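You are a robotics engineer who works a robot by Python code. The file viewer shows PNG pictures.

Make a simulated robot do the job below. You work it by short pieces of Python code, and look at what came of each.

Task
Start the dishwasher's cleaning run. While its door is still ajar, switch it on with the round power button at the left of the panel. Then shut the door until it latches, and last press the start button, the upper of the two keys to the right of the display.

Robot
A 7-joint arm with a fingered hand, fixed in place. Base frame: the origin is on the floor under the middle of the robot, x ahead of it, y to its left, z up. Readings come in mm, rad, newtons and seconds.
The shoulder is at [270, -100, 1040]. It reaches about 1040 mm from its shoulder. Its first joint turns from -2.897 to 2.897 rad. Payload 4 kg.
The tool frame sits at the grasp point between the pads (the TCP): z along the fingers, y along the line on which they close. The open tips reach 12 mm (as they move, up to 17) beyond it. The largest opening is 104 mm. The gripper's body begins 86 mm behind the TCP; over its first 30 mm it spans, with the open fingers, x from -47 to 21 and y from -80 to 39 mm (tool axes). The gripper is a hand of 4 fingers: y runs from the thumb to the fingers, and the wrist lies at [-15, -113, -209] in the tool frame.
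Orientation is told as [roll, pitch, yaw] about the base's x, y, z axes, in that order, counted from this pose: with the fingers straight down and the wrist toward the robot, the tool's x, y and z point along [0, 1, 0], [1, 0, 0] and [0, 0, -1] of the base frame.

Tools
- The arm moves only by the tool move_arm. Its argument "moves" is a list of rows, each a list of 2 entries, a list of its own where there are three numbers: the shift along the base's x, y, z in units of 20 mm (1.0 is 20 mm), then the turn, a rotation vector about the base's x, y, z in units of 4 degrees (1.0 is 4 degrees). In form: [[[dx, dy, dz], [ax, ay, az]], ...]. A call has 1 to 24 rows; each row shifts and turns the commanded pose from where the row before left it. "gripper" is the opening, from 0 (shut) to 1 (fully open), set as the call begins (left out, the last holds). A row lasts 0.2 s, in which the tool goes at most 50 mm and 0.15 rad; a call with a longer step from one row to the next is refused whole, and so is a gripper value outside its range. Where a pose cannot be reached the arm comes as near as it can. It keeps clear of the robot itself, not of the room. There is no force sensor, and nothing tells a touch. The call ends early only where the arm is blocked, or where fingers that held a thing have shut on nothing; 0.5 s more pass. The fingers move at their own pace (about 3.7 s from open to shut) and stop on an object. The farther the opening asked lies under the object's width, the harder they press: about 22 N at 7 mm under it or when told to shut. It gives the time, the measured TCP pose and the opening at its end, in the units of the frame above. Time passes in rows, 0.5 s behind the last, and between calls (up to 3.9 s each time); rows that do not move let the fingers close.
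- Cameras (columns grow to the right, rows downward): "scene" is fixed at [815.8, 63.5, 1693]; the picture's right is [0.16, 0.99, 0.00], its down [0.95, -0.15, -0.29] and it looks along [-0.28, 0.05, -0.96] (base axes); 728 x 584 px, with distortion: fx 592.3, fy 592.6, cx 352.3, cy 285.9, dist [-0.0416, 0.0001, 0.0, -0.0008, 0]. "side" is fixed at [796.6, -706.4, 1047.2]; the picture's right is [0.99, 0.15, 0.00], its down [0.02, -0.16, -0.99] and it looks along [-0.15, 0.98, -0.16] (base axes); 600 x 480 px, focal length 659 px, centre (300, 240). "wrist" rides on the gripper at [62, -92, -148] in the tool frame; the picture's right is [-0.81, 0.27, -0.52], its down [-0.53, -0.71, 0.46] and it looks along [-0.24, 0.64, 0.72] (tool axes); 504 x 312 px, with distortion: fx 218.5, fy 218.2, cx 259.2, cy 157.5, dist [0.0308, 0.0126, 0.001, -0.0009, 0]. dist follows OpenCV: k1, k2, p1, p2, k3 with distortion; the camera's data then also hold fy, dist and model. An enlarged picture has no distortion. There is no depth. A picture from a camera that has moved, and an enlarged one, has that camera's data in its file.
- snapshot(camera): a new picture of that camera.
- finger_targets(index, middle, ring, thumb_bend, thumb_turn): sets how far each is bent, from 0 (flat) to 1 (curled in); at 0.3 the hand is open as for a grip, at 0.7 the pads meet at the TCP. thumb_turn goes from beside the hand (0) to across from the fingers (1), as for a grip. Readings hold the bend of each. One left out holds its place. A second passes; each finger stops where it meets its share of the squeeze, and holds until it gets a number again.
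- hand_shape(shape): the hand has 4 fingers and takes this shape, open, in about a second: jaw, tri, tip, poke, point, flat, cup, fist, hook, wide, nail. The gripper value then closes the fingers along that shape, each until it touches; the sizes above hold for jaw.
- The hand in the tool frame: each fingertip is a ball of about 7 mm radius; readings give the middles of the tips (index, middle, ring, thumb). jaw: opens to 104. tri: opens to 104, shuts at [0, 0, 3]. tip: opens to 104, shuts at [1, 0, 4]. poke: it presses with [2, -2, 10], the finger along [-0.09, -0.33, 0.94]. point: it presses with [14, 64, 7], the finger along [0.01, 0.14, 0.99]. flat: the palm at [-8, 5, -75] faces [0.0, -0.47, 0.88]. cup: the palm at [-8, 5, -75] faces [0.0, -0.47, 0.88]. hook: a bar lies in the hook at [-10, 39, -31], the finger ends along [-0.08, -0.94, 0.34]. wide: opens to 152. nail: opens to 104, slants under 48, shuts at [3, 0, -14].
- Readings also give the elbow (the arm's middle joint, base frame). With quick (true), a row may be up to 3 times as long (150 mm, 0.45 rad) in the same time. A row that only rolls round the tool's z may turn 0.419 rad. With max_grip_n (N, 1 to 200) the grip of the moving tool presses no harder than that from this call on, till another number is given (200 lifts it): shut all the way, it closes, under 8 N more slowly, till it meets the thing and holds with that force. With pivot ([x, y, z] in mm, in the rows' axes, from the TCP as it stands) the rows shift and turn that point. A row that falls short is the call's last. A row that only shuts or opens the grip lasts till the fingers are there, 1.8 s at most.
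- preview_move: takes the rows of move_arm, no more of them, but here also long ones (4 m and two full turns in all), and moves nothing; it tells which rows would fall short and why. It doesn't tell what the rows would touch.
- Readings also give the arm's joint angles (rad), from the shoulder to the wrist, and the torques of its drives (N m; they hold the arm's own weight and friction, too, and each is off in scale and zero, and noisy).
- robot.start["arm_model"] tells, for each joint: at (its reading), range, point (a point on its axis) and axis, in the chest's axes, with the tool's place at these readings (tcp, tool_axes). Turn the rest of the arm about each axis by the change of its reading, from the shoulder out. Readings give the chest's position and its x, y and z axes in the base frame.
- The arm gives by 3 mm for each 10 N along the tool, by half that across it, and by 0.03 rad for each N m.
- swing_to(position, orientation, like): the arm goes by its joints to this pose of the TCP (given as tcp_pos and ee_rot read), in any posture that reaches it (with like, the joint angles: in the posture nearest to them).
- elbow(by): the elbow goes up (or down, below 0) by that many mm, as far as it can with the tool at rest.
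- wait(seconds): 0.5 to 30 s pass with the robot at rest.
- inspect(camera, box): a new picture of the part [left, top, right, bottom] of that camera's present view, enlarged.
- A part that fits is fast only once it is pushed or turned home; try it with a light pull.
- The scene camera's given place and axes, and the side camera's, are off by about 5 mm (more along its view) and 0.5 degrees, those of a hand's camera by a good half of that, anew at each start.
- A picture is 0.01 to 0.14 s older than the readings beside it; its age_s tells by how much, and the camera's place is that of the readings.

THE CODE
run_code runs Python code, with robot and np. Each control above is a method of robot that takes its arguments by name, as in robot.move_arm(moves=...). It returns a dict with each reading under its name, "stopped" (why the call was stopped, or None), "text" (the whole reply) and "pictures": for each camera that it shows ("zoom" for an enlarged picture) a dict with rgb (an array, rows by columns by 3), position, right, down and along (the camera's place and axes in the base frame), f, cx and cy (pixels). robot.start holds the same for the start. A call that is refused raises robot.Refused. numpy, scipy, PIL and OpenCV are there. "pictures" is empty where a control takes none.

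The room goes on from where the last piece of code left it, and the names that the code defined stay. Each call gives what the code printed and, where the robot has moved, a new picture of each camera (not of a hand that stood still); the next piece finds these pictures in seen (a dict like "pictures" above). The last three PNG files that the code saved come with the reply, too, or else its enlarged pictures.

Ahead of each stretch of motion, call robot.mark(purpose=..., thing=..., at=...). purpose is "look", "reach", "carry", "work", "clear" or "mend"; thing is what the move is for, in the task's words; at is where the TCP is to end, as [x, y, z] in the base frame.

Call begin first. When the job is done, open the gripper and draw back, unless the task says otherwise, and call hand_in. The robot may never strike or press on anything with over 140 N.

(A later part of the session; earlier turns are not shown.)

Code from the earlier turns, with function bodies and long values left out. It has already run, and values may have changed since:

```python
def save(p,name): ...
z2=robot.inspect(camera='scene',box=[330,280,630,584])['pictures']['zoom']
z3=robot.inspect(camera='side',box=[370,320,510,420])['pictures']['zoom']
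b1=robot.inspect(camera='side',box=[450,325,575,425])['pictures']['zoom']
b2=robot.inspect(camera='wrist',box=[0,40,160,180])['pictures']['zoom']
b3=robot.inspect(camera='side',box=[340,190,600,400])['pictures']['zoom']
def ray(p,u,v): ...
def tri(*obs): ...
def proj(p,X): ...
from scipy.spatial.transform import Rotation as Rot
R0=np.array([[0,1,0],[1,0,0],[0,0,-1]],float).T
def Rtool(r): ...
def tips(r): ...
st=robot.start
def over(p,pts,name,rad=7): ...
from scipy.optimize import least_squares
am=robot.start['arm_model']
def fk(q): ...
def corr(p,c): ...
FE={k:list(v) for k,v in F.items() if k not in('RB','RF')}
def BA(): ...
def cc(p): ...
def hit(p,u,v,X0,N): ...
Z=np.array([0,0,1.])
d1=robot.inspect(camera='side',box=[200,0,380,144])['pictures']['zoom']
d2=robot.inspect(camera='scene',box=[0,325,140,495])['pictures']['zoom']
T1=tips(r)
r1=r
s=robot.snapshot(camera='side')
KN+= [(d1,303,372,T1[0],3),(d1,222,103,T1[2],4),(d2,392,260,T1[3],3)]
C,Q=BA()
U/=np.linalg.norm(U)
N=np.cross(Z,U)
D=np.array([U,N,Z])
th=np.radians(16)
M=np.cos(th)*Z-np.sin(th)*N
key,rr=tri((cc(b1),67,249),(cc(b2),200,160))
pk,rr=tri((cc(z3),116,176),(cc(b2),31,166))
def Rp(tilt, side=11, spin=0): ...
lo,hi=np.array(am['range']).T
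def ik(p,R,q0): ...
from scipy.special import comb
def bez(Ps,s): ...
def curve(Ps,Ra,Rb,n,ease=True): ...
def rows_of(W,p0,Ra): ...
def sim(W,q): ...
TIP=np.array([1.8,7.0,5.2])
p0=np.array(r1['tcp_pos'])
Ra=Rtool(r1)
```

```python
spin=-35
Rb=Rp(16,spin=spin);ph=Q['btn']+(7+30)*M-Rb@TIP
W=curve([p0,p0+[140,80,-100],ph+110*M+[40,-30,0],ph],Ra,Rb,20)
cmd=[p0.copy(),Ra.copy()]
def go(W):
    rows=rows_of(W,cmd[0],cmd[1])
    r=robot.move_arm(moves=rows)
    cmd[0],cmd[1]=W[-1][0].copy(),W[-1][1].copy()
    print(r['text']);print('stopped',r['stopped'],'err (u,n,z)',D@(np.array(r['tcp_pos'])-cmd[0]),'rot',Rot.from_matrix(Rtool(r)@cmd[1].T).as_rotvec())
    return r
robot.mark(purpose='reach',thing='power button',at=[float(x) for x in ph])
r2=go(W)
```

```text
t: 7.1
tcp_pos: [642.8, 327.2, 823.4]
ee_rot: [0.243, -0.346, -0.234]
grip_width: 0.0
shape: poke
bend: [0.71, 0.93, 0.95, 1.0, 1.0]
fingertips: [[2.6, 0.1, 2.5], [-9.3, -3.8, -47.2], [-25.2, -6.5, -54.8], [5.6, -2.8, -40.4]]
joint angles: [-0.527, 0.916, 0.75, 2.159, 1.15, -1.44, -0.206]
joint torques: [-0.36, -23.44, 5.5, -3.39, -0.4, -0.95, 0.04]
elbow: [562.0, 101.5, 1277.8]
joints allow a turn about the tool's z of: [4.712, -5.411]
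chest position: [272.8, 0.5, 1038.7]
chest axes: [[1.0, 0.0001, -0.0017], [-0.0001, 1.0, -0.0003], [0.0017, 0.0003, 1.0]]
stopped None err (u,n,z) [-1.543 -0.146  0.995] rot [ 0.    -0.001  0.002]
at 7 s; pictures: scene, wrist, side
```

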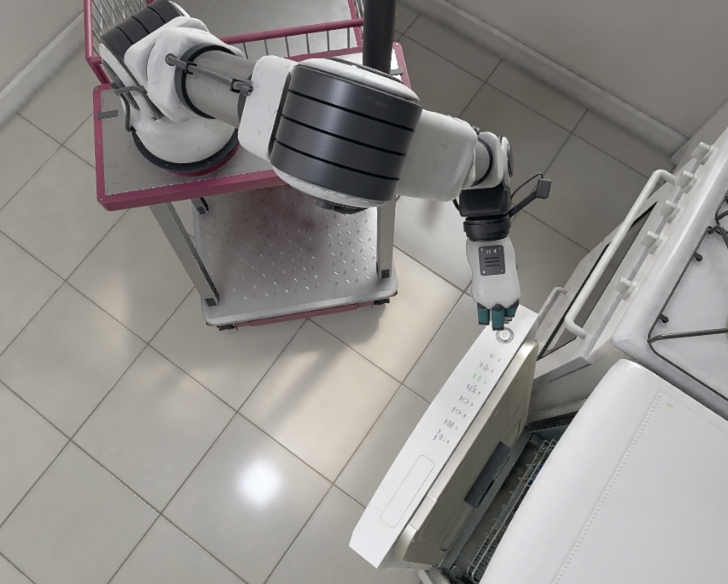

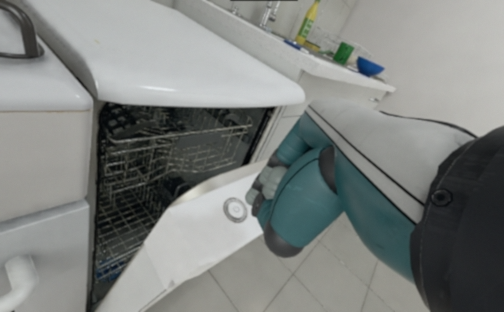

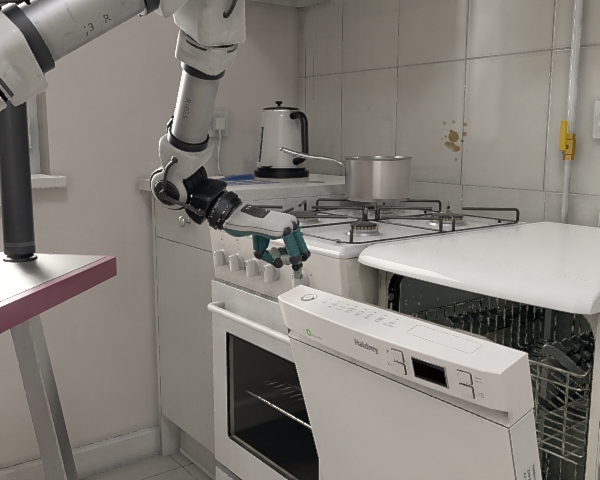

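```python
def insp(c,box):
    p=robot.inspect(camera=c,box=box)['pictures']['zoom'];p['cam']=c;return p
e1=insp('side',[250,235,350,315]);e2=insp('scene',[440,250,561,347]);e3=insp('wrist',[130,160,290,260])
T2=tips(r2);TIP=np.array(r2['fingertips'][0])
for p,n in((e1,'c1.png'),(e2,'c2.png'),(e3,'c3.png')):
    print(n,[proj(cc(p),X).round(1) for X in (T2[0],Q['btn'],Q['LB'],Q['LF'])])
    over(cc(p),T2,n)
```

```text
c1.png [array([293.4, 239.3]), array([352.7, 370. ]), array([304.9, 298.6]), array([167.2, 369. ])]
c2.png [array([393. , 420.8]), array([388.2, 508. ]), array([594.6, 386.7]), array([422.8, 297.9])]
c3.png [array([393.8, 121.4]), array([333.2, 163.8]), array([115.2, 163.7]), array([214.5, 343.6])]
at 7 s; pictures: c1.png, c2.png, c3.png
```

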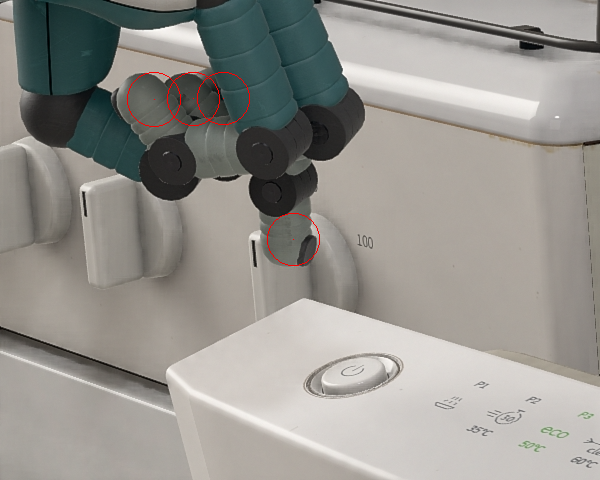

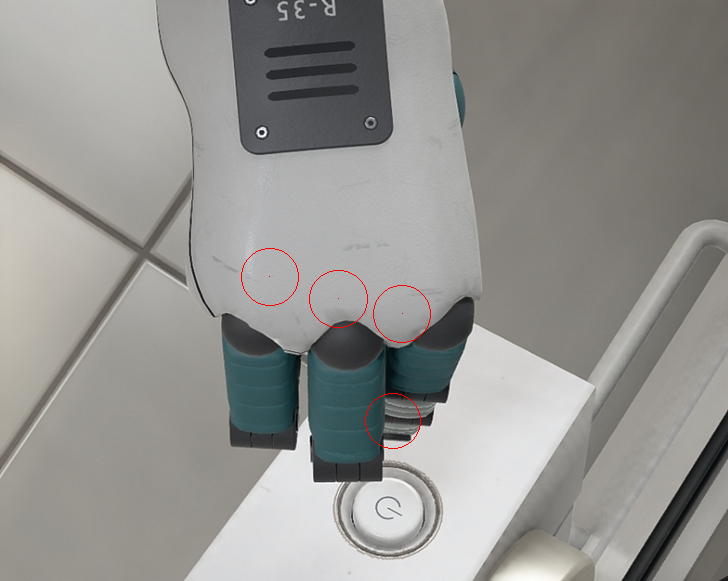

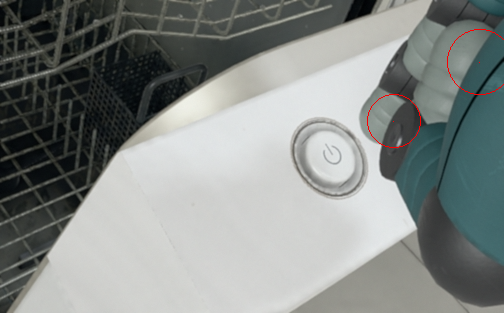

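```python
FE['btn']+=[(e3,332,155)];FE['LB']+=[(e3,121,151)]
KN+=[(e1,288,240,T2[0],2.5),(e1,146,100,T2[2],4),(e2,392,409,T2[0],5),(e3,387,119,T2[0],3)]
C,Q=BA()
U=Q['RBw']-Q['LB']+Q['RFw']-Q['LF'];U[2]=0;U/=np.linalg.norm(U);N=np.cross(Z,U);D=np.array([U,N,Z]);M=np.cos(th)*Z-np.sin(th)*N
K=np.cross(M,U)
d=T2[0]-Q['btn'];print('tip rel. button: u,k,m',d@U,d@K,d@M)
for p in(e1,e2,e3):print([proj(cc(p),X).round(1) for X in (T2[0],Q['btn'],Q['LB'],Q['LF'])])
disp0=insp('side',[385,335,485,415])
```

```text
cost 8.118759772035025 86
{'side': array([ 1.157, -1.149, -0.925,  0.002,  0.006,  0.002]), 'scene': array([ 0.486, -3.682,  2.291,  0.001,  0.003,  0.006]), 'wrist': array([-0.018, -0.261,  0.58 ,  0.   ,  0.001,  0.001])}
btn [662.005 333.576 785.5  ] [0.605 0.743 0.697]
LB [640.481 392.93  791.387] [0.624 0.812 0.738]
LF [606.151 358.864 777.58 ] [0.685 1.021 0.88 ]
P1 [699.079 314.787 787.651] [0.628 0.942 0.871]
P3 [728.911 286.04  787.976] [0.618 0.924 0.908]
50 [715.996 273.017 782.484] [0.62  0.909 0.89 ]
RBw [957.589  76.461 790.632] [0.953 1.014 1.678]
RFw [923.263  41.986 776.511] [0.917 0.971 1.62 ]
topL [733.797 488.794 818.022] [2.353 4.125 3.765]
tip rel. button: u,k,m -10.118975313739266 -4.478336160006181 38.98450437736639
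[array([286.2, 240.7]), array([352.9, 370.1]), array([305.5, 297.8]), array([167.4, 369.1])]
[array([393.9, 412.4]), array([388.6, 507.9]), array([594.1, 387. ]), array([422.8, 297.7])]
[array([388.5, 118.7]), array([332.4, 155.2]), array([120.6, 151.7]), array([216.3, 328.6])]
at 7 s; pictures: 042_zoom.png
```

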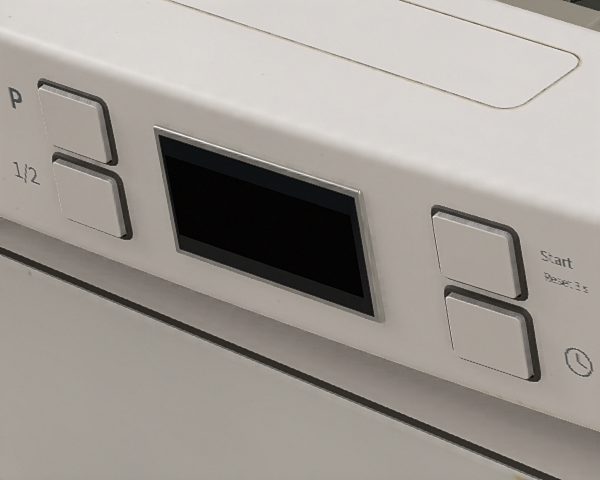

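```python
off=np.array(r2['tcp_pos'])-cmd[0]
def at_btn(h): return Q['btn']+(7+h)*M-Rb@TIP-off
pa=at_btn(12)
W=[(cmd[0]+(pa-cmd[0])*0.55,Rb),(pa,Rb),(at_btn(5),Rb),(at_btn(0.5),Rb),(at_btn(-3),Rb),(at_btn(-5.5),Rb)]
robot.mark(purpose='work',thing='power button',at=[float(x) for x in W[-1][0]])
r3=go(W)
d=tips(r3)[0]-Q['btn'];print('tip rel. button: u,k,m',d@U,d@K,d@M-7)
f1=insp('side',[250,245,350,325]);f2=insp('side',[385,335,485,415])
```

```text
t: 8.8
tcp_pos: [661.9, 329.8, 793.0]
ee_rot: [0.248, -0.352, -0.238]
grip_width: 0.0
shape: poke
bend: [0.71, 0.93, 0.95, 1.0, 1.0]
fingertips: [[1.2, 0.7, 3.4], [-9.3, -3.8, -47.2], [-25.2, -6.5, -54.8], [5.6, -2.8, -40.4]]
joint angles: [-0.527, 0.99, 0.709, 2.112, 1.082, -1.438, -0.192]
joint torques: [0.04, -18.89, 3.97, -1.95, -0.16, 0.84, -0.07]
elbow: [578.1, 109.7, 1249.2]
joints allow a turn about the tool's z of: [4.712, -5.411]
chest position: [272.4, -0.0, 1038.8]
chest axes: [[1.0, -0.0001, -0.0014], [0.0001, 1.0, 0.0001], [0.0014, -0.0001, 1.0]]
stopped None err (u,n,z) [0.024 0.55  5.391] rot [ 0.004 -0.008  0.   ]
tip rel. button: u,k,m 3.000216237302964 1.2035178410708172 -2.2224849213739093
at 9 s; pictures: scene, wrist, side, 044_zoom.png, 045_zoom.png
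```

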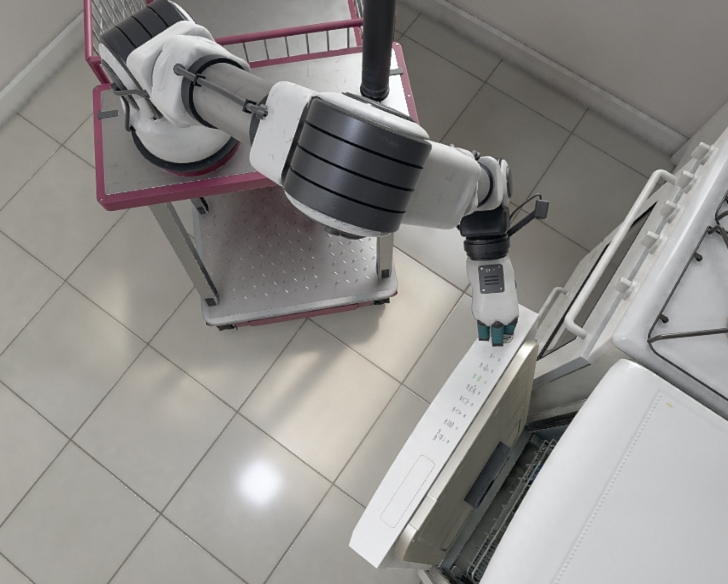

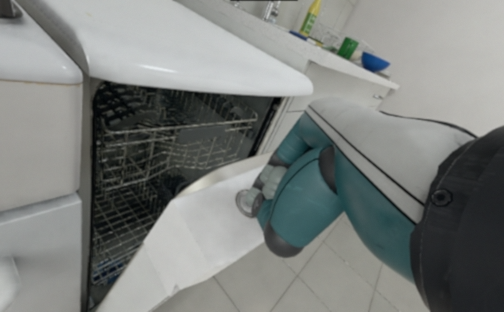

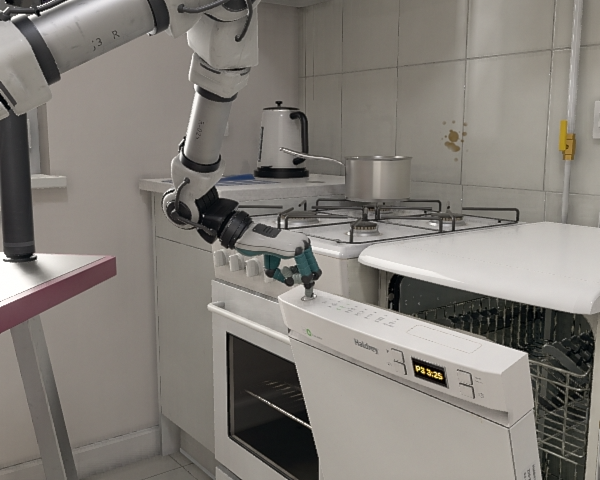

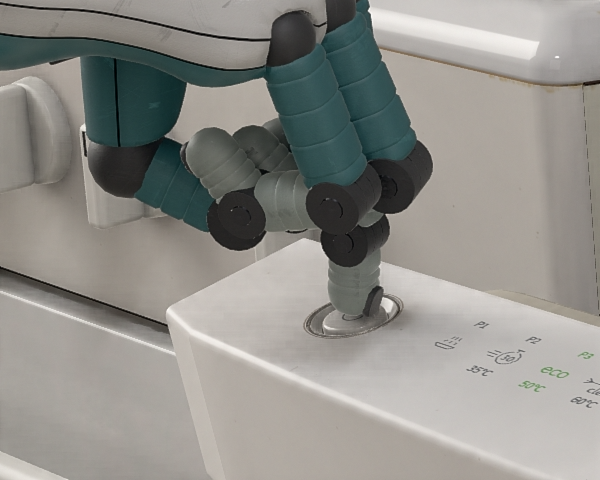

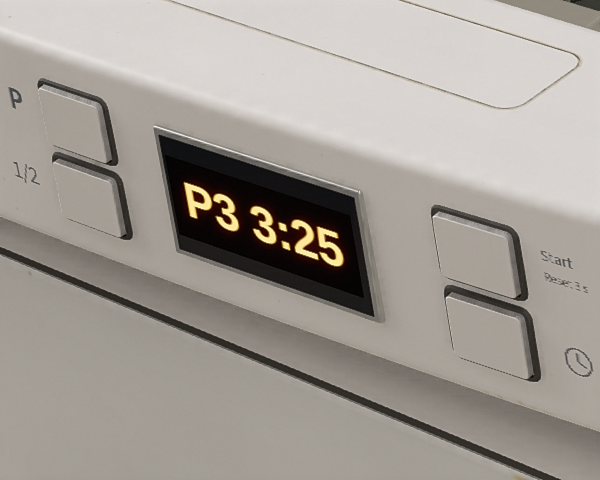

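```python
pe=at_btn(30)+22*U-22*N
W=[(at_btn(2),Rb),(at_btn(14),Rb),(at_btn(25)+9*U-9*N,Rb),(pe,Rb)]
robot.mark(purpose='clear',thing='power button',at=[float(x) for x in pe])
r4=go(W)
robot.mark(purpose='reach',thing='dishwasher door',at=[float(x) for x in D.T@[380,650,750]])
r5=robot.hand_shape(shape='fist');print(r5['text'])
g1=insp('side',[235,220,345,308]);g2=insp('wrist',[200,110,400,270]);g3=insp('scene',[420,250,541,347])
```

```text
t: 10.1
tcp_pos: [652.8, 290.6, 823.7]
ee_rot: [0.245, -0.346, -0.233]
grip_width: 0.0
shape: poke
bend: [0.71, 0.93, 0.95, 1.0, 1.0]
fingertips: [[2.4, 1.0, 2.8], [-9.3, -3.8, -47.2], [-25.2, -6.5, -54.8], [5.6, -2.8, -40.4]]
joint angles: [-0.456, 0.89, 0.745, 2.239, 1.094, -1.426, -0.173]
joint torques: [0.42, -23.11, 5.15, -2.94, -0.38, -0.93, 0.04]
elbow: [572.6, 76.3, 1286.5]
joints allow a turn about the tool's z of: [4.712, -5.585]
chest position: [272.8, 0.5, 1038.7]
chest axes: [[1.0, 0.0002, -0.0017], [-0.0002, 1.0, -0.0002], [0.0017, 0.0002, 1.0]]
stopped None err (u,n,z) [-0.716 -1.832  1.966] rot [ 0.002 -0.001  0.004]
t: 11.7
tcp_pos: [652.8, 290.5, 823.5]
ee_rot: [0.243, -0.346, -0.233]
grip_width: 0.0
shape: fist
bend: [0.97, 0.96, 0.98, 0.89, 0.64]
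fingertips: [[5.0, -5.7, -54.0], [-9.0, -7.7, -52.6], [-25.1, -10.2, -59.2], [21.3, 22.2, -21.7]]
joint angles: [-0.457, 0.892, 0.744, 2.238, 1.096, -1.426, -0.173]
joint torques: [0.34, -23.43, 5.38, -2.53, -0.46, -0.85, 0.04]
elbow: [568.2, 79.9, 1283.7]
chest position: [272.8, 0.4, 1038.7]
chest axes: [[1.0, 0.0, -0.0017], [0.0, 1.0, -0.0002], [0.0017, 0.0002, 1.0]]
at 12 s; pictures: scene, wrist, side, 049_zoom.png, 050_zoom.png, 051_zoom.png
```

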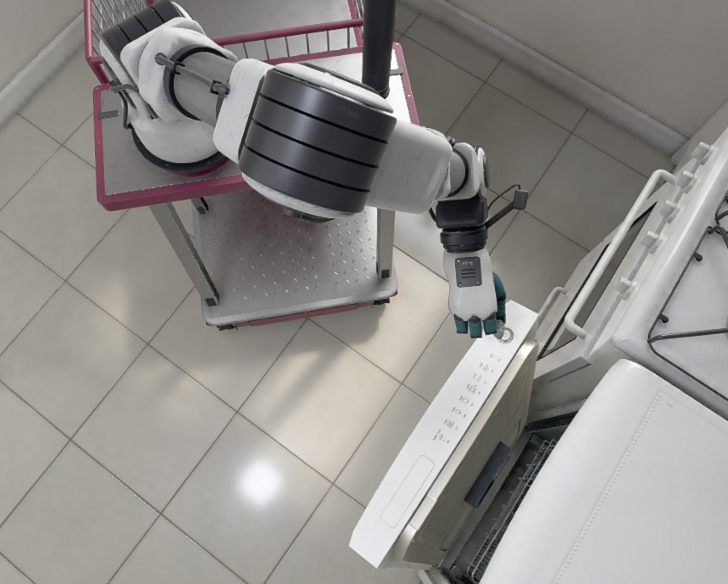

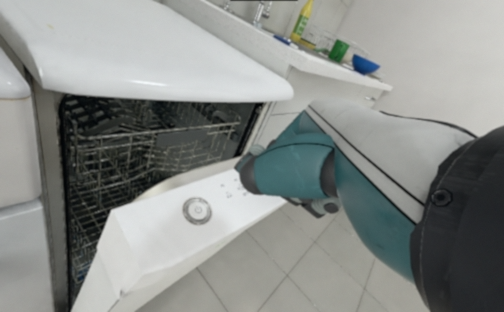

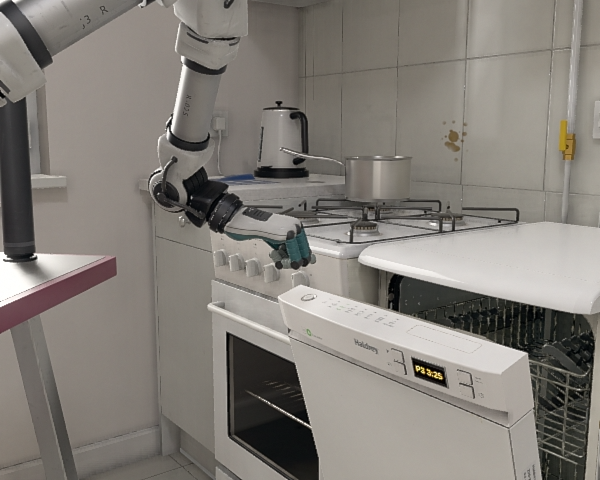

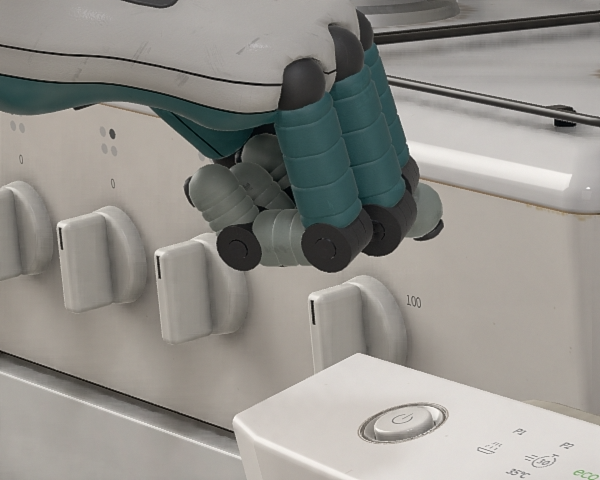

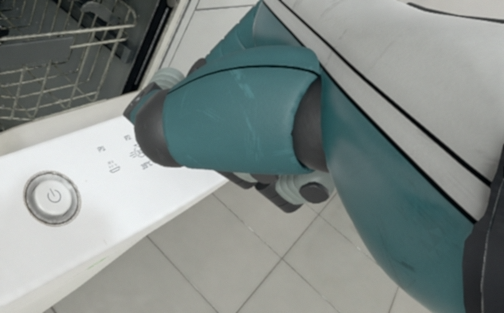

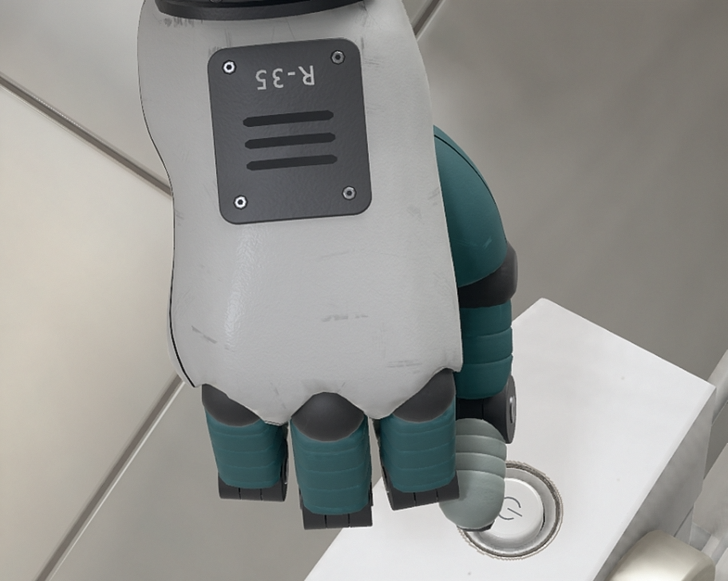

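```python
for k in ('LB','LF','RBw','RFw','topL'): print(k,D@Q[k])
print('cab front L',D@hit(b3,95,200,Q['LB'],U),D@hit(b3,94,260,Q['LB'],U))
print('cab front R (wrist0)',D@hit(b2,216,20,Q['RBw'],U),D@hit(b2,216,80,Q['RBw'],U))
for px in ((222,300),(265,235),(183,366)):
    X=hit(z2,*px,Q['LB'],M);print('panel front',D@X,(X-Q['LB'])@K)
for px in ((480,352),(530,272),(420,455)):
    print('worktop front',D@hit(z2,*px,Q['topL'],Z))
key,rr=tri((cc(b1),67,249),(cc(b2),200,160));print('key',D@key,rr,(key-Q['LB'])@K,(key-Q['LB'])@M)
print('door bottom',D@hit(b2,218,275,Q['RBw'],U))
over(cc(g1),[np.array(r5['tcp_pos'])+Rtool(r5)@np.array(x) for x in ([-13,31,-32],[-34,22,-39],[7,26,-38],[21.3,22.2,-21.7])],'c1.png',8)
over(cc(g3),[np.array(r5['tcp_pos'])+Rtool(r5)@np.array(x) for x in ([-13,31,-32],[-34,22,-39],[7,26,-38],[21.3,22.2,-21.7])],'c2.png',8)
```

```text
LB [175.548 730.612 791.387]
LF [175.328 682.248 777.58 ]
RBw [623.555 730.754 790.632]
RFw [623.627 682.105 776.511]
topL [173.839 864.383 818.022]
cab front L [175.548 915.833 779.341] [175.548 915.951 728.144]
cab front R (wrist0) [623.555 919.851 703.051] [623.555 917.972 605.482]
panel front [452.177 667.967 773.424] -65.16865657610282
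panel front [389.231 668.009 773.436] -65.1254947054209
panel front [511.903 670.879 774.259] -62.13931607733414
worktop front [374.968 845.323 818.022]
worktop front [301.574 847.194 818.022]
worktop front [463.401 845.644 818.022]
key [574.952 676.084 758.543] [array([-0.3, -0. , -0.2]), array([0.3, 0. , 0.2])] -61.46877598653675 -16.54217821707454
door bottom [623.555 884.57   73.486]
at 12 s; pictures: c1.png, c2.png
```

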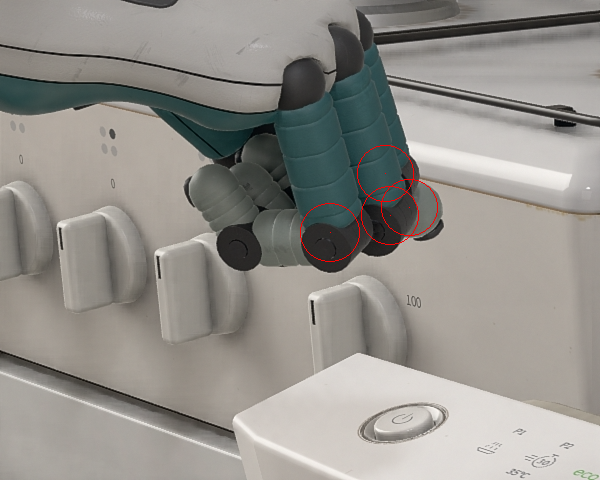

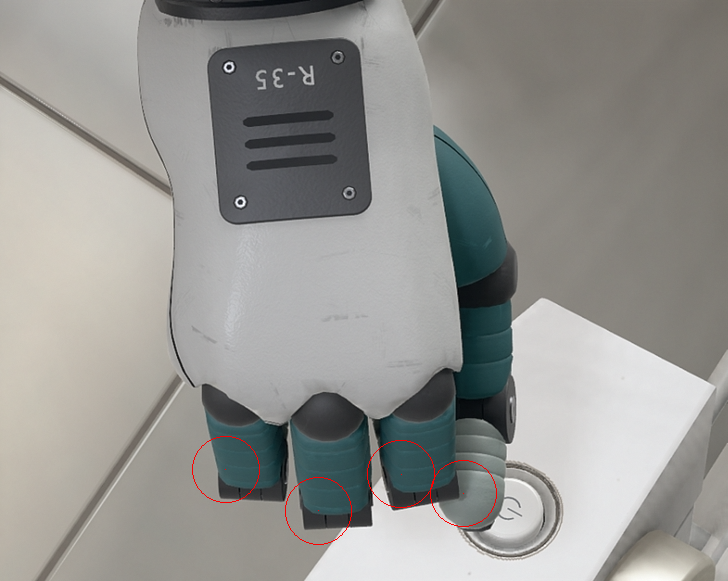

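```python
A_=np.array([730.6,791.2]);B_=np.array([915.,814.]);ch=B_-A_;L=np.linalg.norm(ch)
H=(A_+B_)/2+L/2/np.tan(th/2)*np.array([ch[1],-ch[0]])/L;print('hinge',H)
def door_pt(u,k,m,ang):
    # k inward, m up from the door's rear top edge; ang = opening in rad
    c=B_+[k,m]-H;ca,sa=np.cos(ang),np.sin(ang)
    return D.T@np.array([u,H[0]+ca*c[0]-sa*c[1],H[1]+sa*c[0]+ca*c[1]])
def Rpd(az,down):
    return Rot.from_euler('z',az,degrees=True).as_matrix()@Rot.from_euler('y',-(53-down),degrees=True).as_matrix()@R0
Rd=Rpd(49,19);print('hand axis',Rd@[0,.6,.8],'push dir in tool',Rd.T@N)
KNK=np.array([-9,29,-31.])
def fist_at(ang,gap=0): return door_pt(390,-65-9-gap,-27,ang)-Rd@KNK
k0=cmd[0]+cmd[1]@KNK;k1=fist_at(th,18)+Rd@KNK;print(D@k0,D@k1)
Wk=curve([k0,D.T@[345,625,830],k1-42*K+[0,0,8],k1],cmd[1],Rd,11)
W=[(p-R@KNK,R) for p,R in Wk];print(np.array([D@p for p,R in Wk]).round())
q=sim(W,np.array(r5['joint angles']));q=sim([(fist_at(th/2),Rd),(fist_at(0),Rd)],q)
pv=robot.preview_move(moves=rows_of(W+[(fist_at(th/2),Rd),(fist_at(0,-20),Rd)],cmd[0],cmd[1]))['text'];print(pv)
if pv.startswith('every row'):
    robot.mark(purpose='reach',thing='dishwasher door',at=[float(x) for x in W[-1][0]])
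    r6=go(W)
    h1=insp('side',[270,290,470,450]);h2=insp('scene',[340,370,500,498])
```

```text
hinge [903.915 146.563]
hand axis [ 0.62   0.713 -0.328] push dir in tool [-0.069  0.827  0.558]
[280.936 664.234 857.838] [390.    649.606 739.887]
[[287. 661. 855.]
 [297. 655. 849.]
 [310. 648. 840.]
 [324. 640. 828.]
 [339. 634. 813.]
 [353. 629. 796.]
 [366. 626. 778.]
 [377. 627. 761.]
 [385. 632. 747.]
 [389. 642. 740.]
 [390. 650. 740.]]
[-0.257  1.141  0.082  2.258 -0.506 -1.422 -0.2  ] elbow [ 659.    5. 1181.] wrist [597.  16. 808.]
[-0.367  1.081  0.168  1.815 -0.409 -0.95  -0.039] elbow [ 635.   47. 1205.] wrist [732. 151. 855.]
every row is in reach
fingertips at the last pose, as now bent (base frame): [[846.0, 311.0, 787.0], [857.0, 301.0, 784.0], [864.0, 287.0, 790.0], [861.0, 354.0, 774.0]]
t: 15.0
tcp_pos: [722.0, 186.0, 698.3]
ee_rot: [0.002, -0.594, 0.852]
grip_width: 0.0
shape: fist
bend: [1.0, 1.0, 1.0, 0.86, 0.84]
fingertips: [[5.4, -4.7, -58.6], [-9.8, -6.9, -57.2], [-25.1, -9.9, -63.5], [19.8, 17.2, -18.7]]
joint angles: [-0.264, 1.134, 0.084, 2.269, -0.497, -1.431, -0.201]
joint torques: [0.6, -25.22, 1.37, 0.33, -0.18, -1.0, 0.07]
elbow: [655.1, 8.5, 1183.3]
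joints allow a turn about the tool's z of: [5.585, -5.411]
chest position: [271.6, -0.2, 1038.8]
chest axes: [[1.0, 0.0, -0.0019], [0.0, 1.0, 0.0003], [0.0019, -0.0003, 1.0]]
stopped None err (u,n,z) [-2.033 -0.502  0.329] rot [ 0.002  0.001 -0.002]
at 15 s; pictures: scene, wrist, side, 055_zoom.png, 056_zoom.png
```

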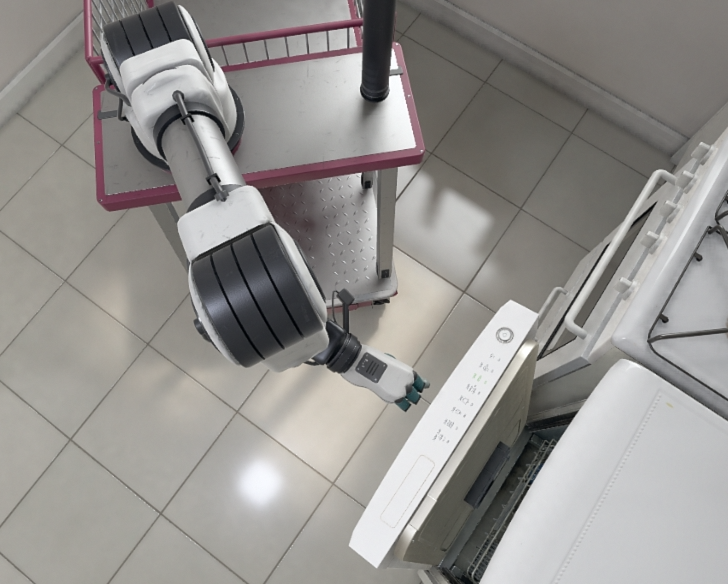

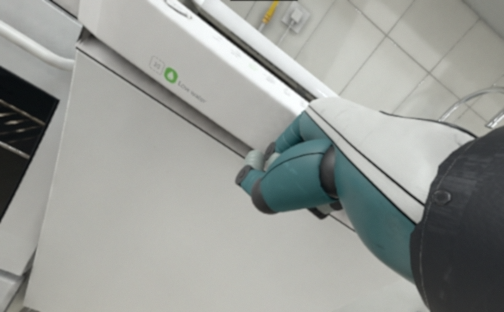

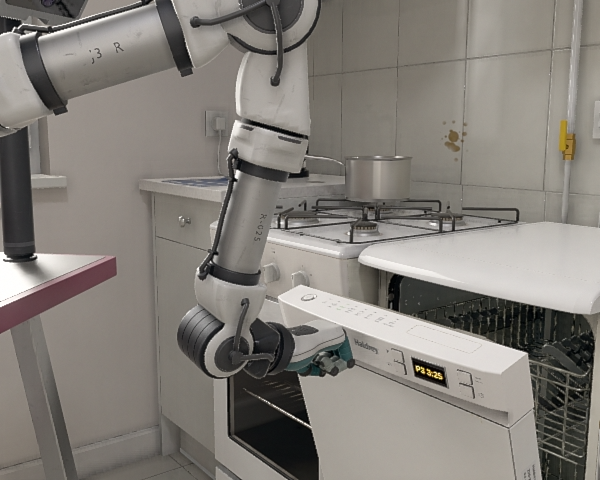

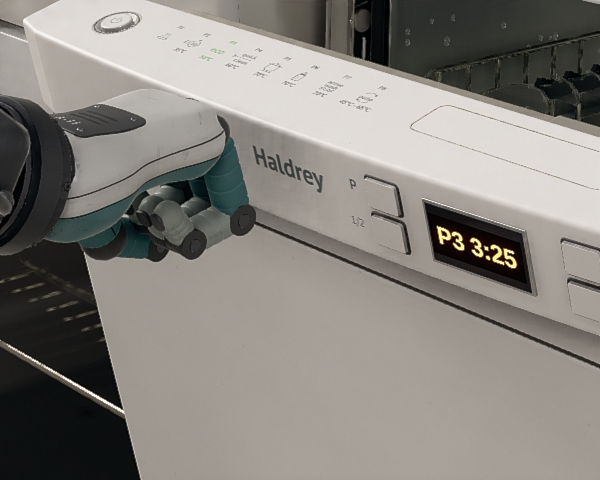

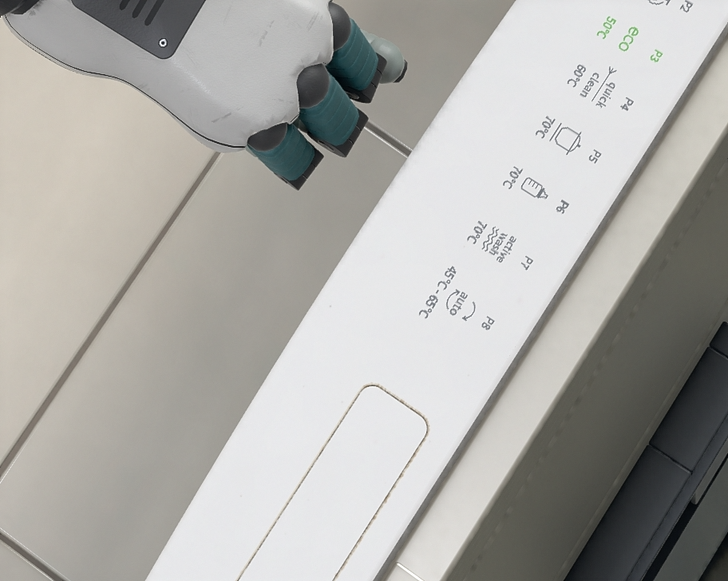

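```python
def fist_at(ang,gap=0): return door_pt(390,-65-5.5-gap,-24,ang)-Rd@KNK
W=[(fist_at(th,14),Rd),(fist_at(th,5),Rd)]
for a in (15.6,14.6,13.1,11.3,9.3,7.3,5.4,3.7,2.4,1.4,0.6,0): W.append((fist_at(np.radians(a)),Rd))
W+=[(fist_at(0,-4),Rd),(fist_at(0,-7),Rd)]
robot.mark(purpose='work',thing='dishwasher door',at=[float(x) for x in W[-1][0]])
r7=go(W)
def force(r,ref):
    q=r['joint angles'];p,R,pts,axs=fk(q);c=p+R@KNK
    J=np.array([np.cross(a,(c-o)/1000) for a,o in zip(axs,pts)])
    return J
i1=insp('side',[340,220,600,428]);i2=insp('scene',[450,340,728,563])
```

```text
t: 18.7
tcp_pos: [861.6, 325.5, 749.2]
ee_rot: [0.005, -0.6, 0.858]
grip_width: 0.0
shape: fist
bend: [1.0, 1.0, 1.0, 0.87, 0.84]
fingertips: [[5.4, -4.7, -58.6], [-9.6, -6.6, -58.0], [-25.1, -9.9, -63.5], [20.5, 16.2, -19.8]]
joint angles: [-0.365, 1.075, 0.176, 1.805, -0.414, -0.942, -0.037]
joint torques: [-0.96, -31.31, 5.03, -10.07, 0.39, -2.05, 0.17]
elbow: [634.2, 45.3, 1207.0]
joints allow a turn about the tool's z of: [6.283, -5.411]
chest position: [270.9, -0.6, 1039.8]
chest axes: [[1.0, -0.0001, -0.0016], [0.0002, 1.0, 0.0007], [0.0016, -0.0007, 1.0]]
stopped None err (u,n,z) [-1.827 -5.042  1.117] rot [ 0.008 -0.001  0.006]
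at 19 s; pictures: scene, wrist, side, 059_zoom.png, 060_zoom.png
```

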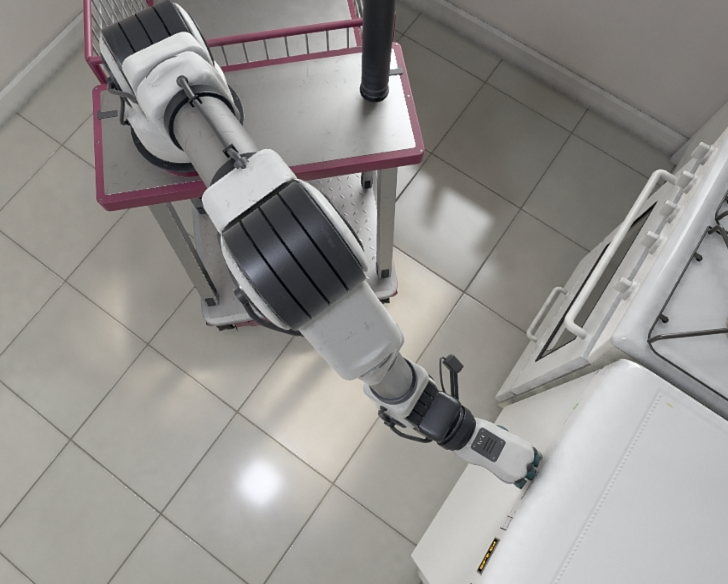

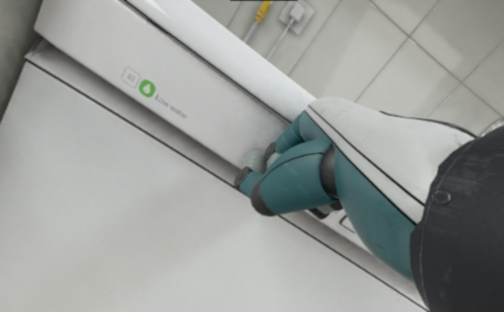

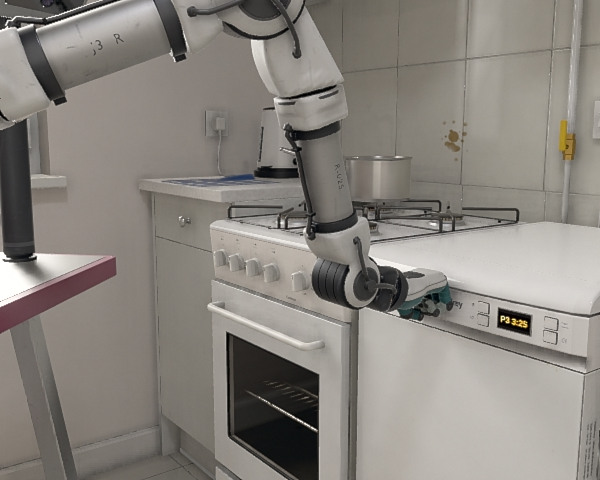

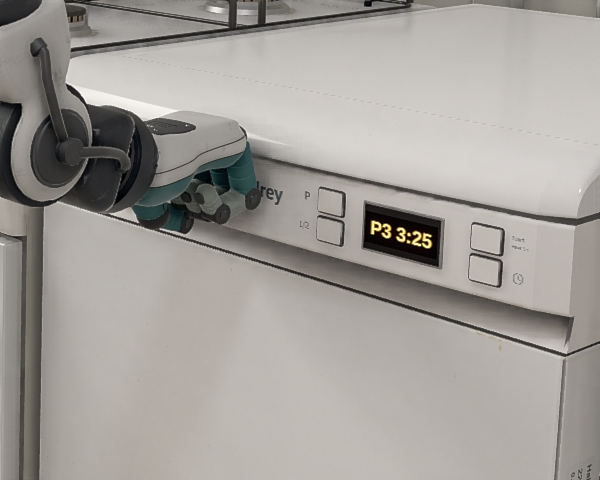

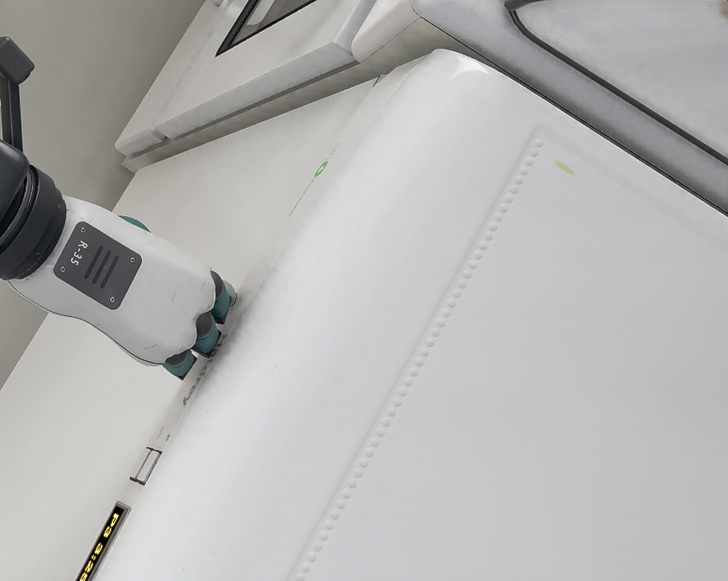

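```python
j1=insp('side',[500,295,600,375]);j2=insp('side',[475,380,600,480]);j3=insp('wrist',[0,0,160,100])
Hn=lambda u,k,m,a=0: door_pt(u,k,m,np.radians(a))
for a in (0,0.5):
    print(a,'RF',proj(cc(j1),Hn(623.6,-50.5,0,a)),'key',proj(cc(j1),Hn(575,-61.5,-16.5,a)))
# gravity model fitted on free poses
def reg(q):
    p,R,pts,axs=fk(q)
    ms=[(pts[3],3),(pts[4],4),(pts[5],5),(p+R@[0,-45,-120],7)]
    return np.array([[ (np.cross(axs[i],(c-pts[i])/1000)[2] if i<n else 0) for c,n in ms] for i in range(7)])
free=[st,r1,r2,r4,r5,r6]
A=np.vstack([reg(r['joint angles']) for r in free]);b=np.concatenate([r['joint torques'] for r in free])
w=np.linalg.lstsq(A,b,rcond=None)[0];print(w,np.abs(A@w-b).max())
def Fest(r,c):
    p,R,pts,axs=fk(r['joint angles']);c=p+R@c
    J=np.array([np.cross(a,(c-o)/1000) for a,o in zip(axs,pts)])
    return D@np.linalg.lstsq(J,np.array(r['joint torques'])-reg(r['joint angles'])@w,rcond=None)[0]
print('power',Fest(r3,TIP),'door',Fest(r7,KNK))
```

```text
0 RF [537.043 123.796] key [302.118 155.801]
0.5 RF [522.375 129.869] key [287.471 162.061]
[33.895  7.754 11.835 10.164] 0.6000110466278941
power [ -0.03    3.532 -12.381] door [ 0.455 15.589 -1.734]
at 19 s; pictures: 062_zoom.png, 063_zoom.png, 064_zoom.png
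```

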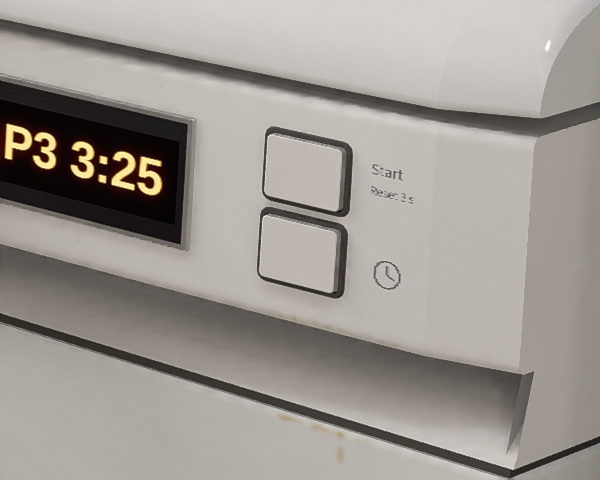

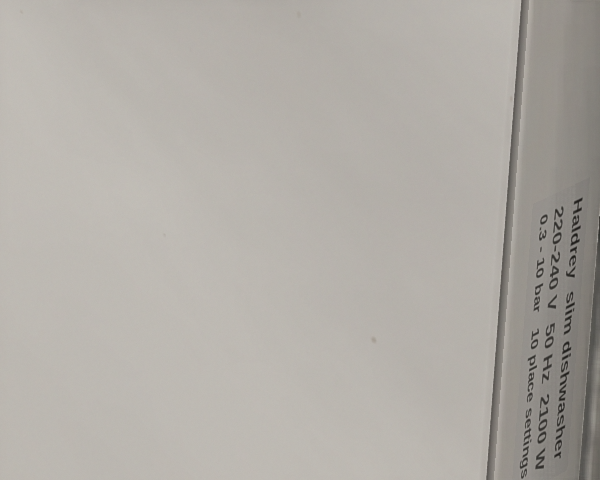

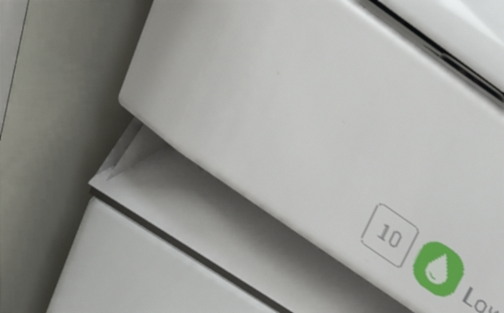

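```python
W=[(fist_at(0,g),Rd) for g in (-10,-14,-17)]
robot.mark(purpose='work',thing='dishwasher door',at=[float(x) for x in W[-1][0]])
r8=go(W);print('force',Fest(r8,KNK),'moved',D@(np.array(r8['tcp_pos'])-r7['tcp_pos']))
k1_=insp('side',[500,295,600,375]);k2_=insp('side',[475,380,600,480])
```

```text
t: 19.8
tcp_pos: [863.7, 325.9, 750.3]
ee_rot: [0.006, -0.617, 0.871]
grip_width: 0.0
shape: fist
bend: [1.0, 1.0, 1.0, 0.85, 0.84]
fingertips: [[5.4, -4.7, -58.6], [-9.6, -6.6, -58.0], [-25.1, -9.9, -63.5], [20.5, 14.9, -18.8]]
joint angles: [-0.358, 1.086, 0.18, 1.792, -0.438, -0.949, -0.03]
joint torques: [-3.96, -36.11, 8.59, -20.59, 1.7, -3.63, 0.33]
elbow: [635.0, 45.7, 1206.9]
joints allow a turn about the tool's z of: [6.283, -5.411]
chest position: [270.6, -3.3, 1038.8]
chest axes: [[1.0, -0.0002, -0.0009], [0.0002, 1.0, 0.0018], [0.0009, -0.0018, 1.0]]
stopped None err (u,n,z) [ -0.624 -13.275   2.217] rot [ 0.021 -0.012  0.019]
force [ 1.445 44.912 -4.458] moved [1.203 1.767 1.1  ]
at 20 s; pictures: scene, wrist, side, 066_zoom.png, 067_zoom.png
```

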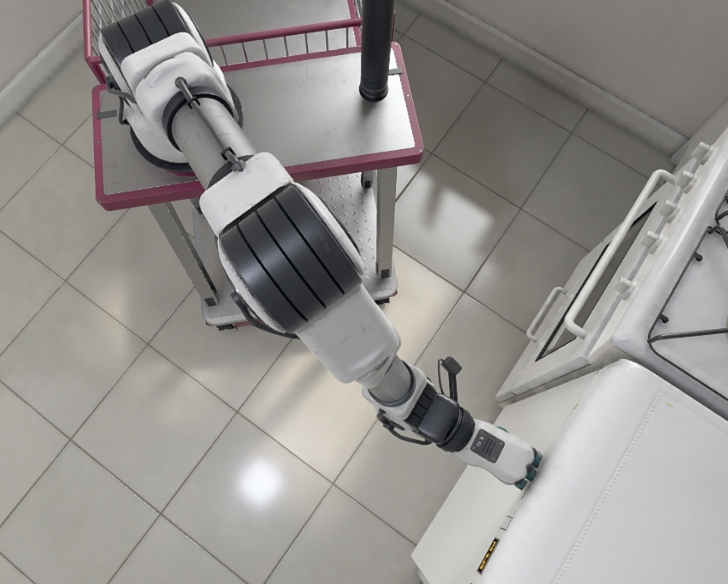

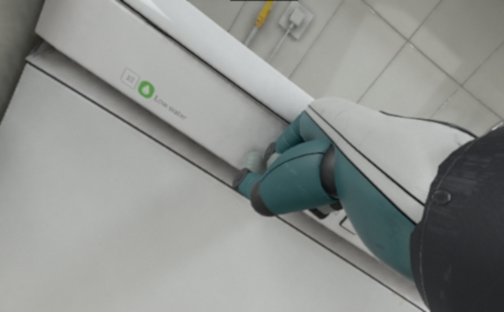

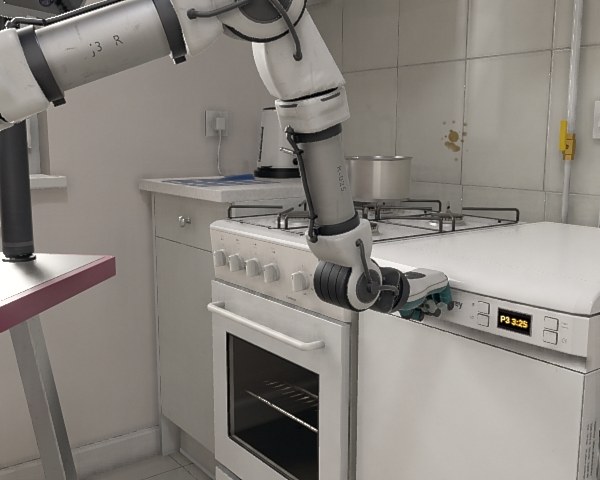

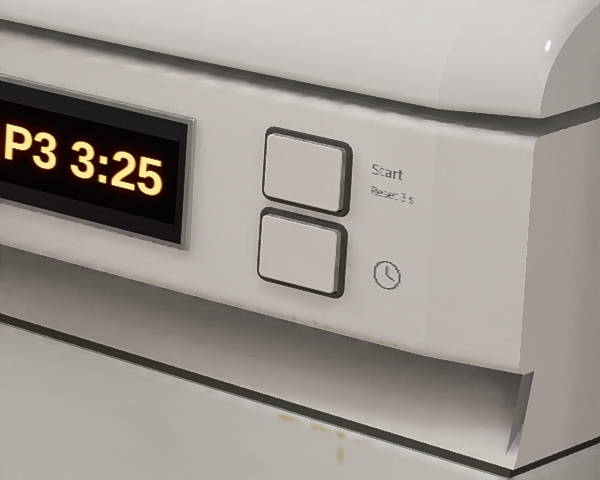

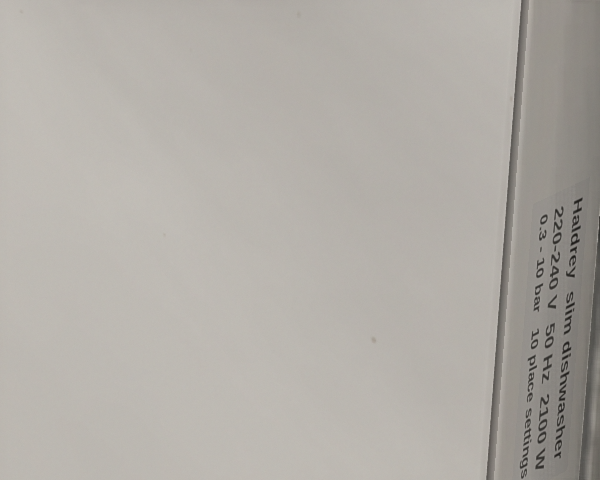

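```python
keyc=hit(k1_,302,168,D.T@[575,0,0],U);print('key',keyc,D@keyc)
print('RF',D@hit(k1_,534,137,Q['RFw'],U))
f_t=np.array([0.01,0.14,0.99]);f_t/=np.linalg.norm(f_t)
PT=np.array([14,64,7.])-7*f_t
def Rpt(az,down,roll):
    a,d=np.radians([az,down]);f=np.array([np.cos(a)*np.cos(d),np.sin(a)*np.cos(d),-np.sin(d)])
    up=Z-f*(Z@f);up/=np.linalg.norm(up);up=Rot.from_rotvec(f*np.radians(roll)).apply(up)
    yt=np.array([0,1.,0]);yt-=f_t*(yt@f_t);yt/=np.linalg.norm(yt)
    return np.array([np.cross(up,f),up,f]).T@np.array([np.cross(yt,f_t),yt,f_t])
for dn,roll in ((15,0),(15,25),(15,45),(10,35)):
    Rk=Rpt(50,dn,roll);pk=keyc-32*N-Rk@PT
    print(dn,roll,'turn',np.degrees(Rot.from_matrix(Rk@Rd.T).magnitude()).round(),'y',D@Rk[:,1],'axis',D@Rk@[0,.6,.8])
    W=[(fist_at(0,70),Rd)]+curve([fist_at(0,70),pk],Rd,Rk,6)
    q=sim(W,np.array(r8['joint angles']))
    print(robot.preview_move(moves=rows_of(W+[(pk+35*N,Rk),(pk-60*N+40*Z,Rk)],cmd[0],cmd[1]))['text'].split('\n')[0])
```

```text
key [1010.195  197.854  794.561] [575.    853.824 794.561]
RF [623.627 863.659 811.158]
15 0 turn 33.0 y [-0.034  0.39   0.92 ] axis [-0.076  0.968  0.239]
[-0.032  1.428  0.096  1.425 -0.816 -1.547  0.142] elbow [ 696.  -83. 1062.] wrist [840. -43. 714.]
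every row is in reach
15 25 turn 41.0 y [0.385 0.402 0.831] axis [0.127 0.973 0.192]
[ 0.004  1.408  0.245  1.58  -0.644 -1.496  0.324] elbow [ 695.  -92. 1071.] wrist [791.  -1. 716.]
every row is in reach
15 45 turn 55.0 y [0.67  0.376 0.64 ] axis [0.265 0.959 0.097]
[ 0.038  1.38   0.37   1.697 -0.487 -1.43   0.467] elbow [ 694. -101. 1085.] wrist [759.  33. 737.]
every row is in reach
10 35 turn 51.0 y [0.542 0.327 0.774] axis [0.202 0.952 0.232]
[ 0.02   1.454  0.322  1.575 -0.596 -1.533  0.413] elbow [ 696.  -96. 1052.] wrist [779.  22. 702.]
every row is in reach
at 20 s; pictures: scene, wrist, side
```

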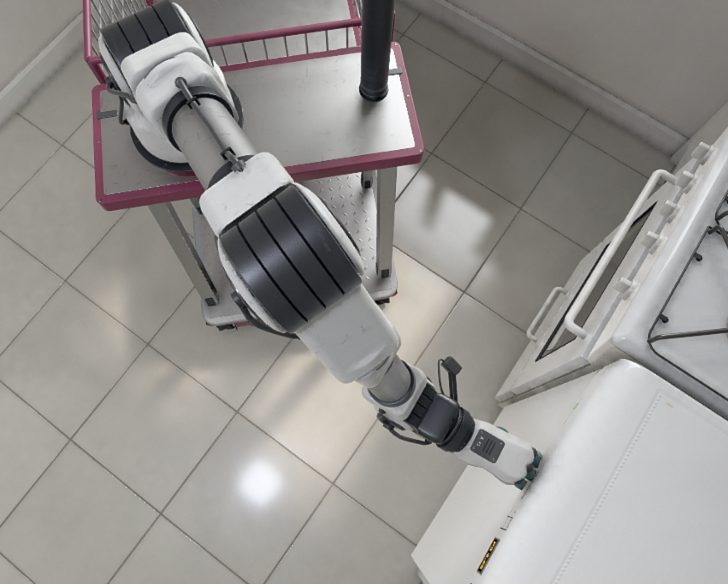

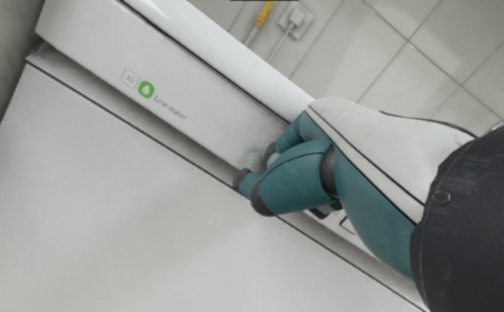

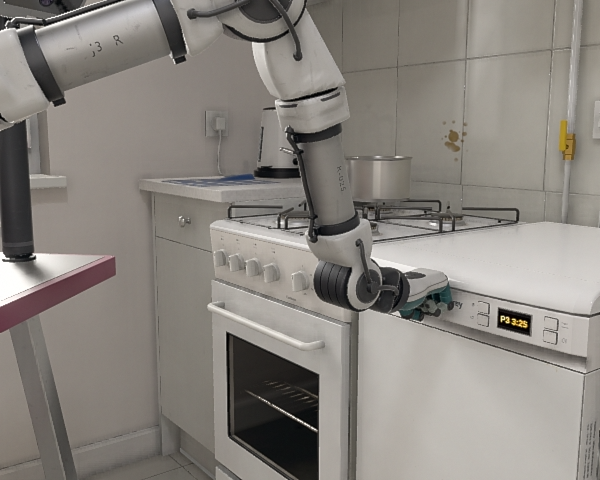

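```python
Rk=Rpt(50,15,15)
Rm=Rot.from_rotvec(0.25*Rot.from_matrix(Rk@Rd.T).as_rotvec()).as_matrix()@Rd
pm=D.T@[425,812,785]-Rm@PT
print('tcp now',D@cmd[0],'to',D@pm)
W=[(fist_at(0,-6),Rd),(fist_at(0,10),Rd)]+curve([fist_at(0,10),fist_at(0,60),pm],Rd,Rm,4,ease=False)
robot.mark(purpose='clear',thing='dishwasher door',at=[float(x) for x in pm])
r9=go(W)
robot.mark(purpose='reach',thing='start button',at=[float(x) for x in keyc-27*N-Rk@PT])
r10=robot.hand_shape(shape='point');print(r10['text']);print(D@tips(r10)[0])
l1=insp('side',[500,295,600,375])
```

```text
tcp now [381.485 854.187 748.083] to [438.348 765.699 742.063]
t: 21.5
tcp_pos: [851.4, 232.5, 741.8]
ee_rot: [0.083, -0.736, 0.769]
grip_width: 0.0
shape: fist
bend: [1.0, 1.0, 1.0, 0.85, 0.85]
fingertips: [[5.4, -4.7, -58.6], [-9.8, -7.3, -57.0], [-25.1, -9.9, -63.5], [20.1, 18.9, -19.6]]
joint angles: [-0.215, 1.117, 0.141, 1.955, -0.548, -1.255, -0.01]
joint torques: [0.03, -28.31, 2.32, -3.16, -0.12, -1.15, 0.07]
elbow: [657.6, -8.4, 1189.2]
joints allow a turn about the tool's z of: [6.283, -5.236]
chest position: [272.3, -0.4, 1037.9]
chest axes: [[1.0, 0.0002, -0.002], [-0.0002, 1.0, 0.0003], [0.002, -0.0003, 1.0]]
stopped None err (u,n,z) [-0.192  0.433 -0.263] rot [ 0.004  0.    -0.002]
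t: 23.1
tcp_pos: [849.2, 233.3, 741.5]
ee_rot: [0.085, -0.736, 0.769]
grip_width: 0.0
shape: point
bend: [0.28, 0.98, 0.97, 1.0, 0.58]
fingertips: [[14.0, 64.8, -1.1], [-10.1, -6.5, -55.1], [-24.8, -11.6, -58.3], [18.1, 32.9, -27.0]]
joint angles: [-0.215, 1.119, 0.141, 1.951, -0.546, -1.255, -0.01]
joint torques: [0.47, -28.54, 2.11, -2.95, -0.04, -1.12, 0.12]
elbow: [658.7, -9.1, 1191.4]
chest position: [272.3, -0.4, 1037.9]
chest axes: [[1.0, 0.0, -0.0019], [0.0, 1.0, 0.0003], [0.0019, -0.0003, 1.0]]
[422.974 811.866 786.695]
at 23 s; pictures: scene, wrist, side, 076_zoom.png
```

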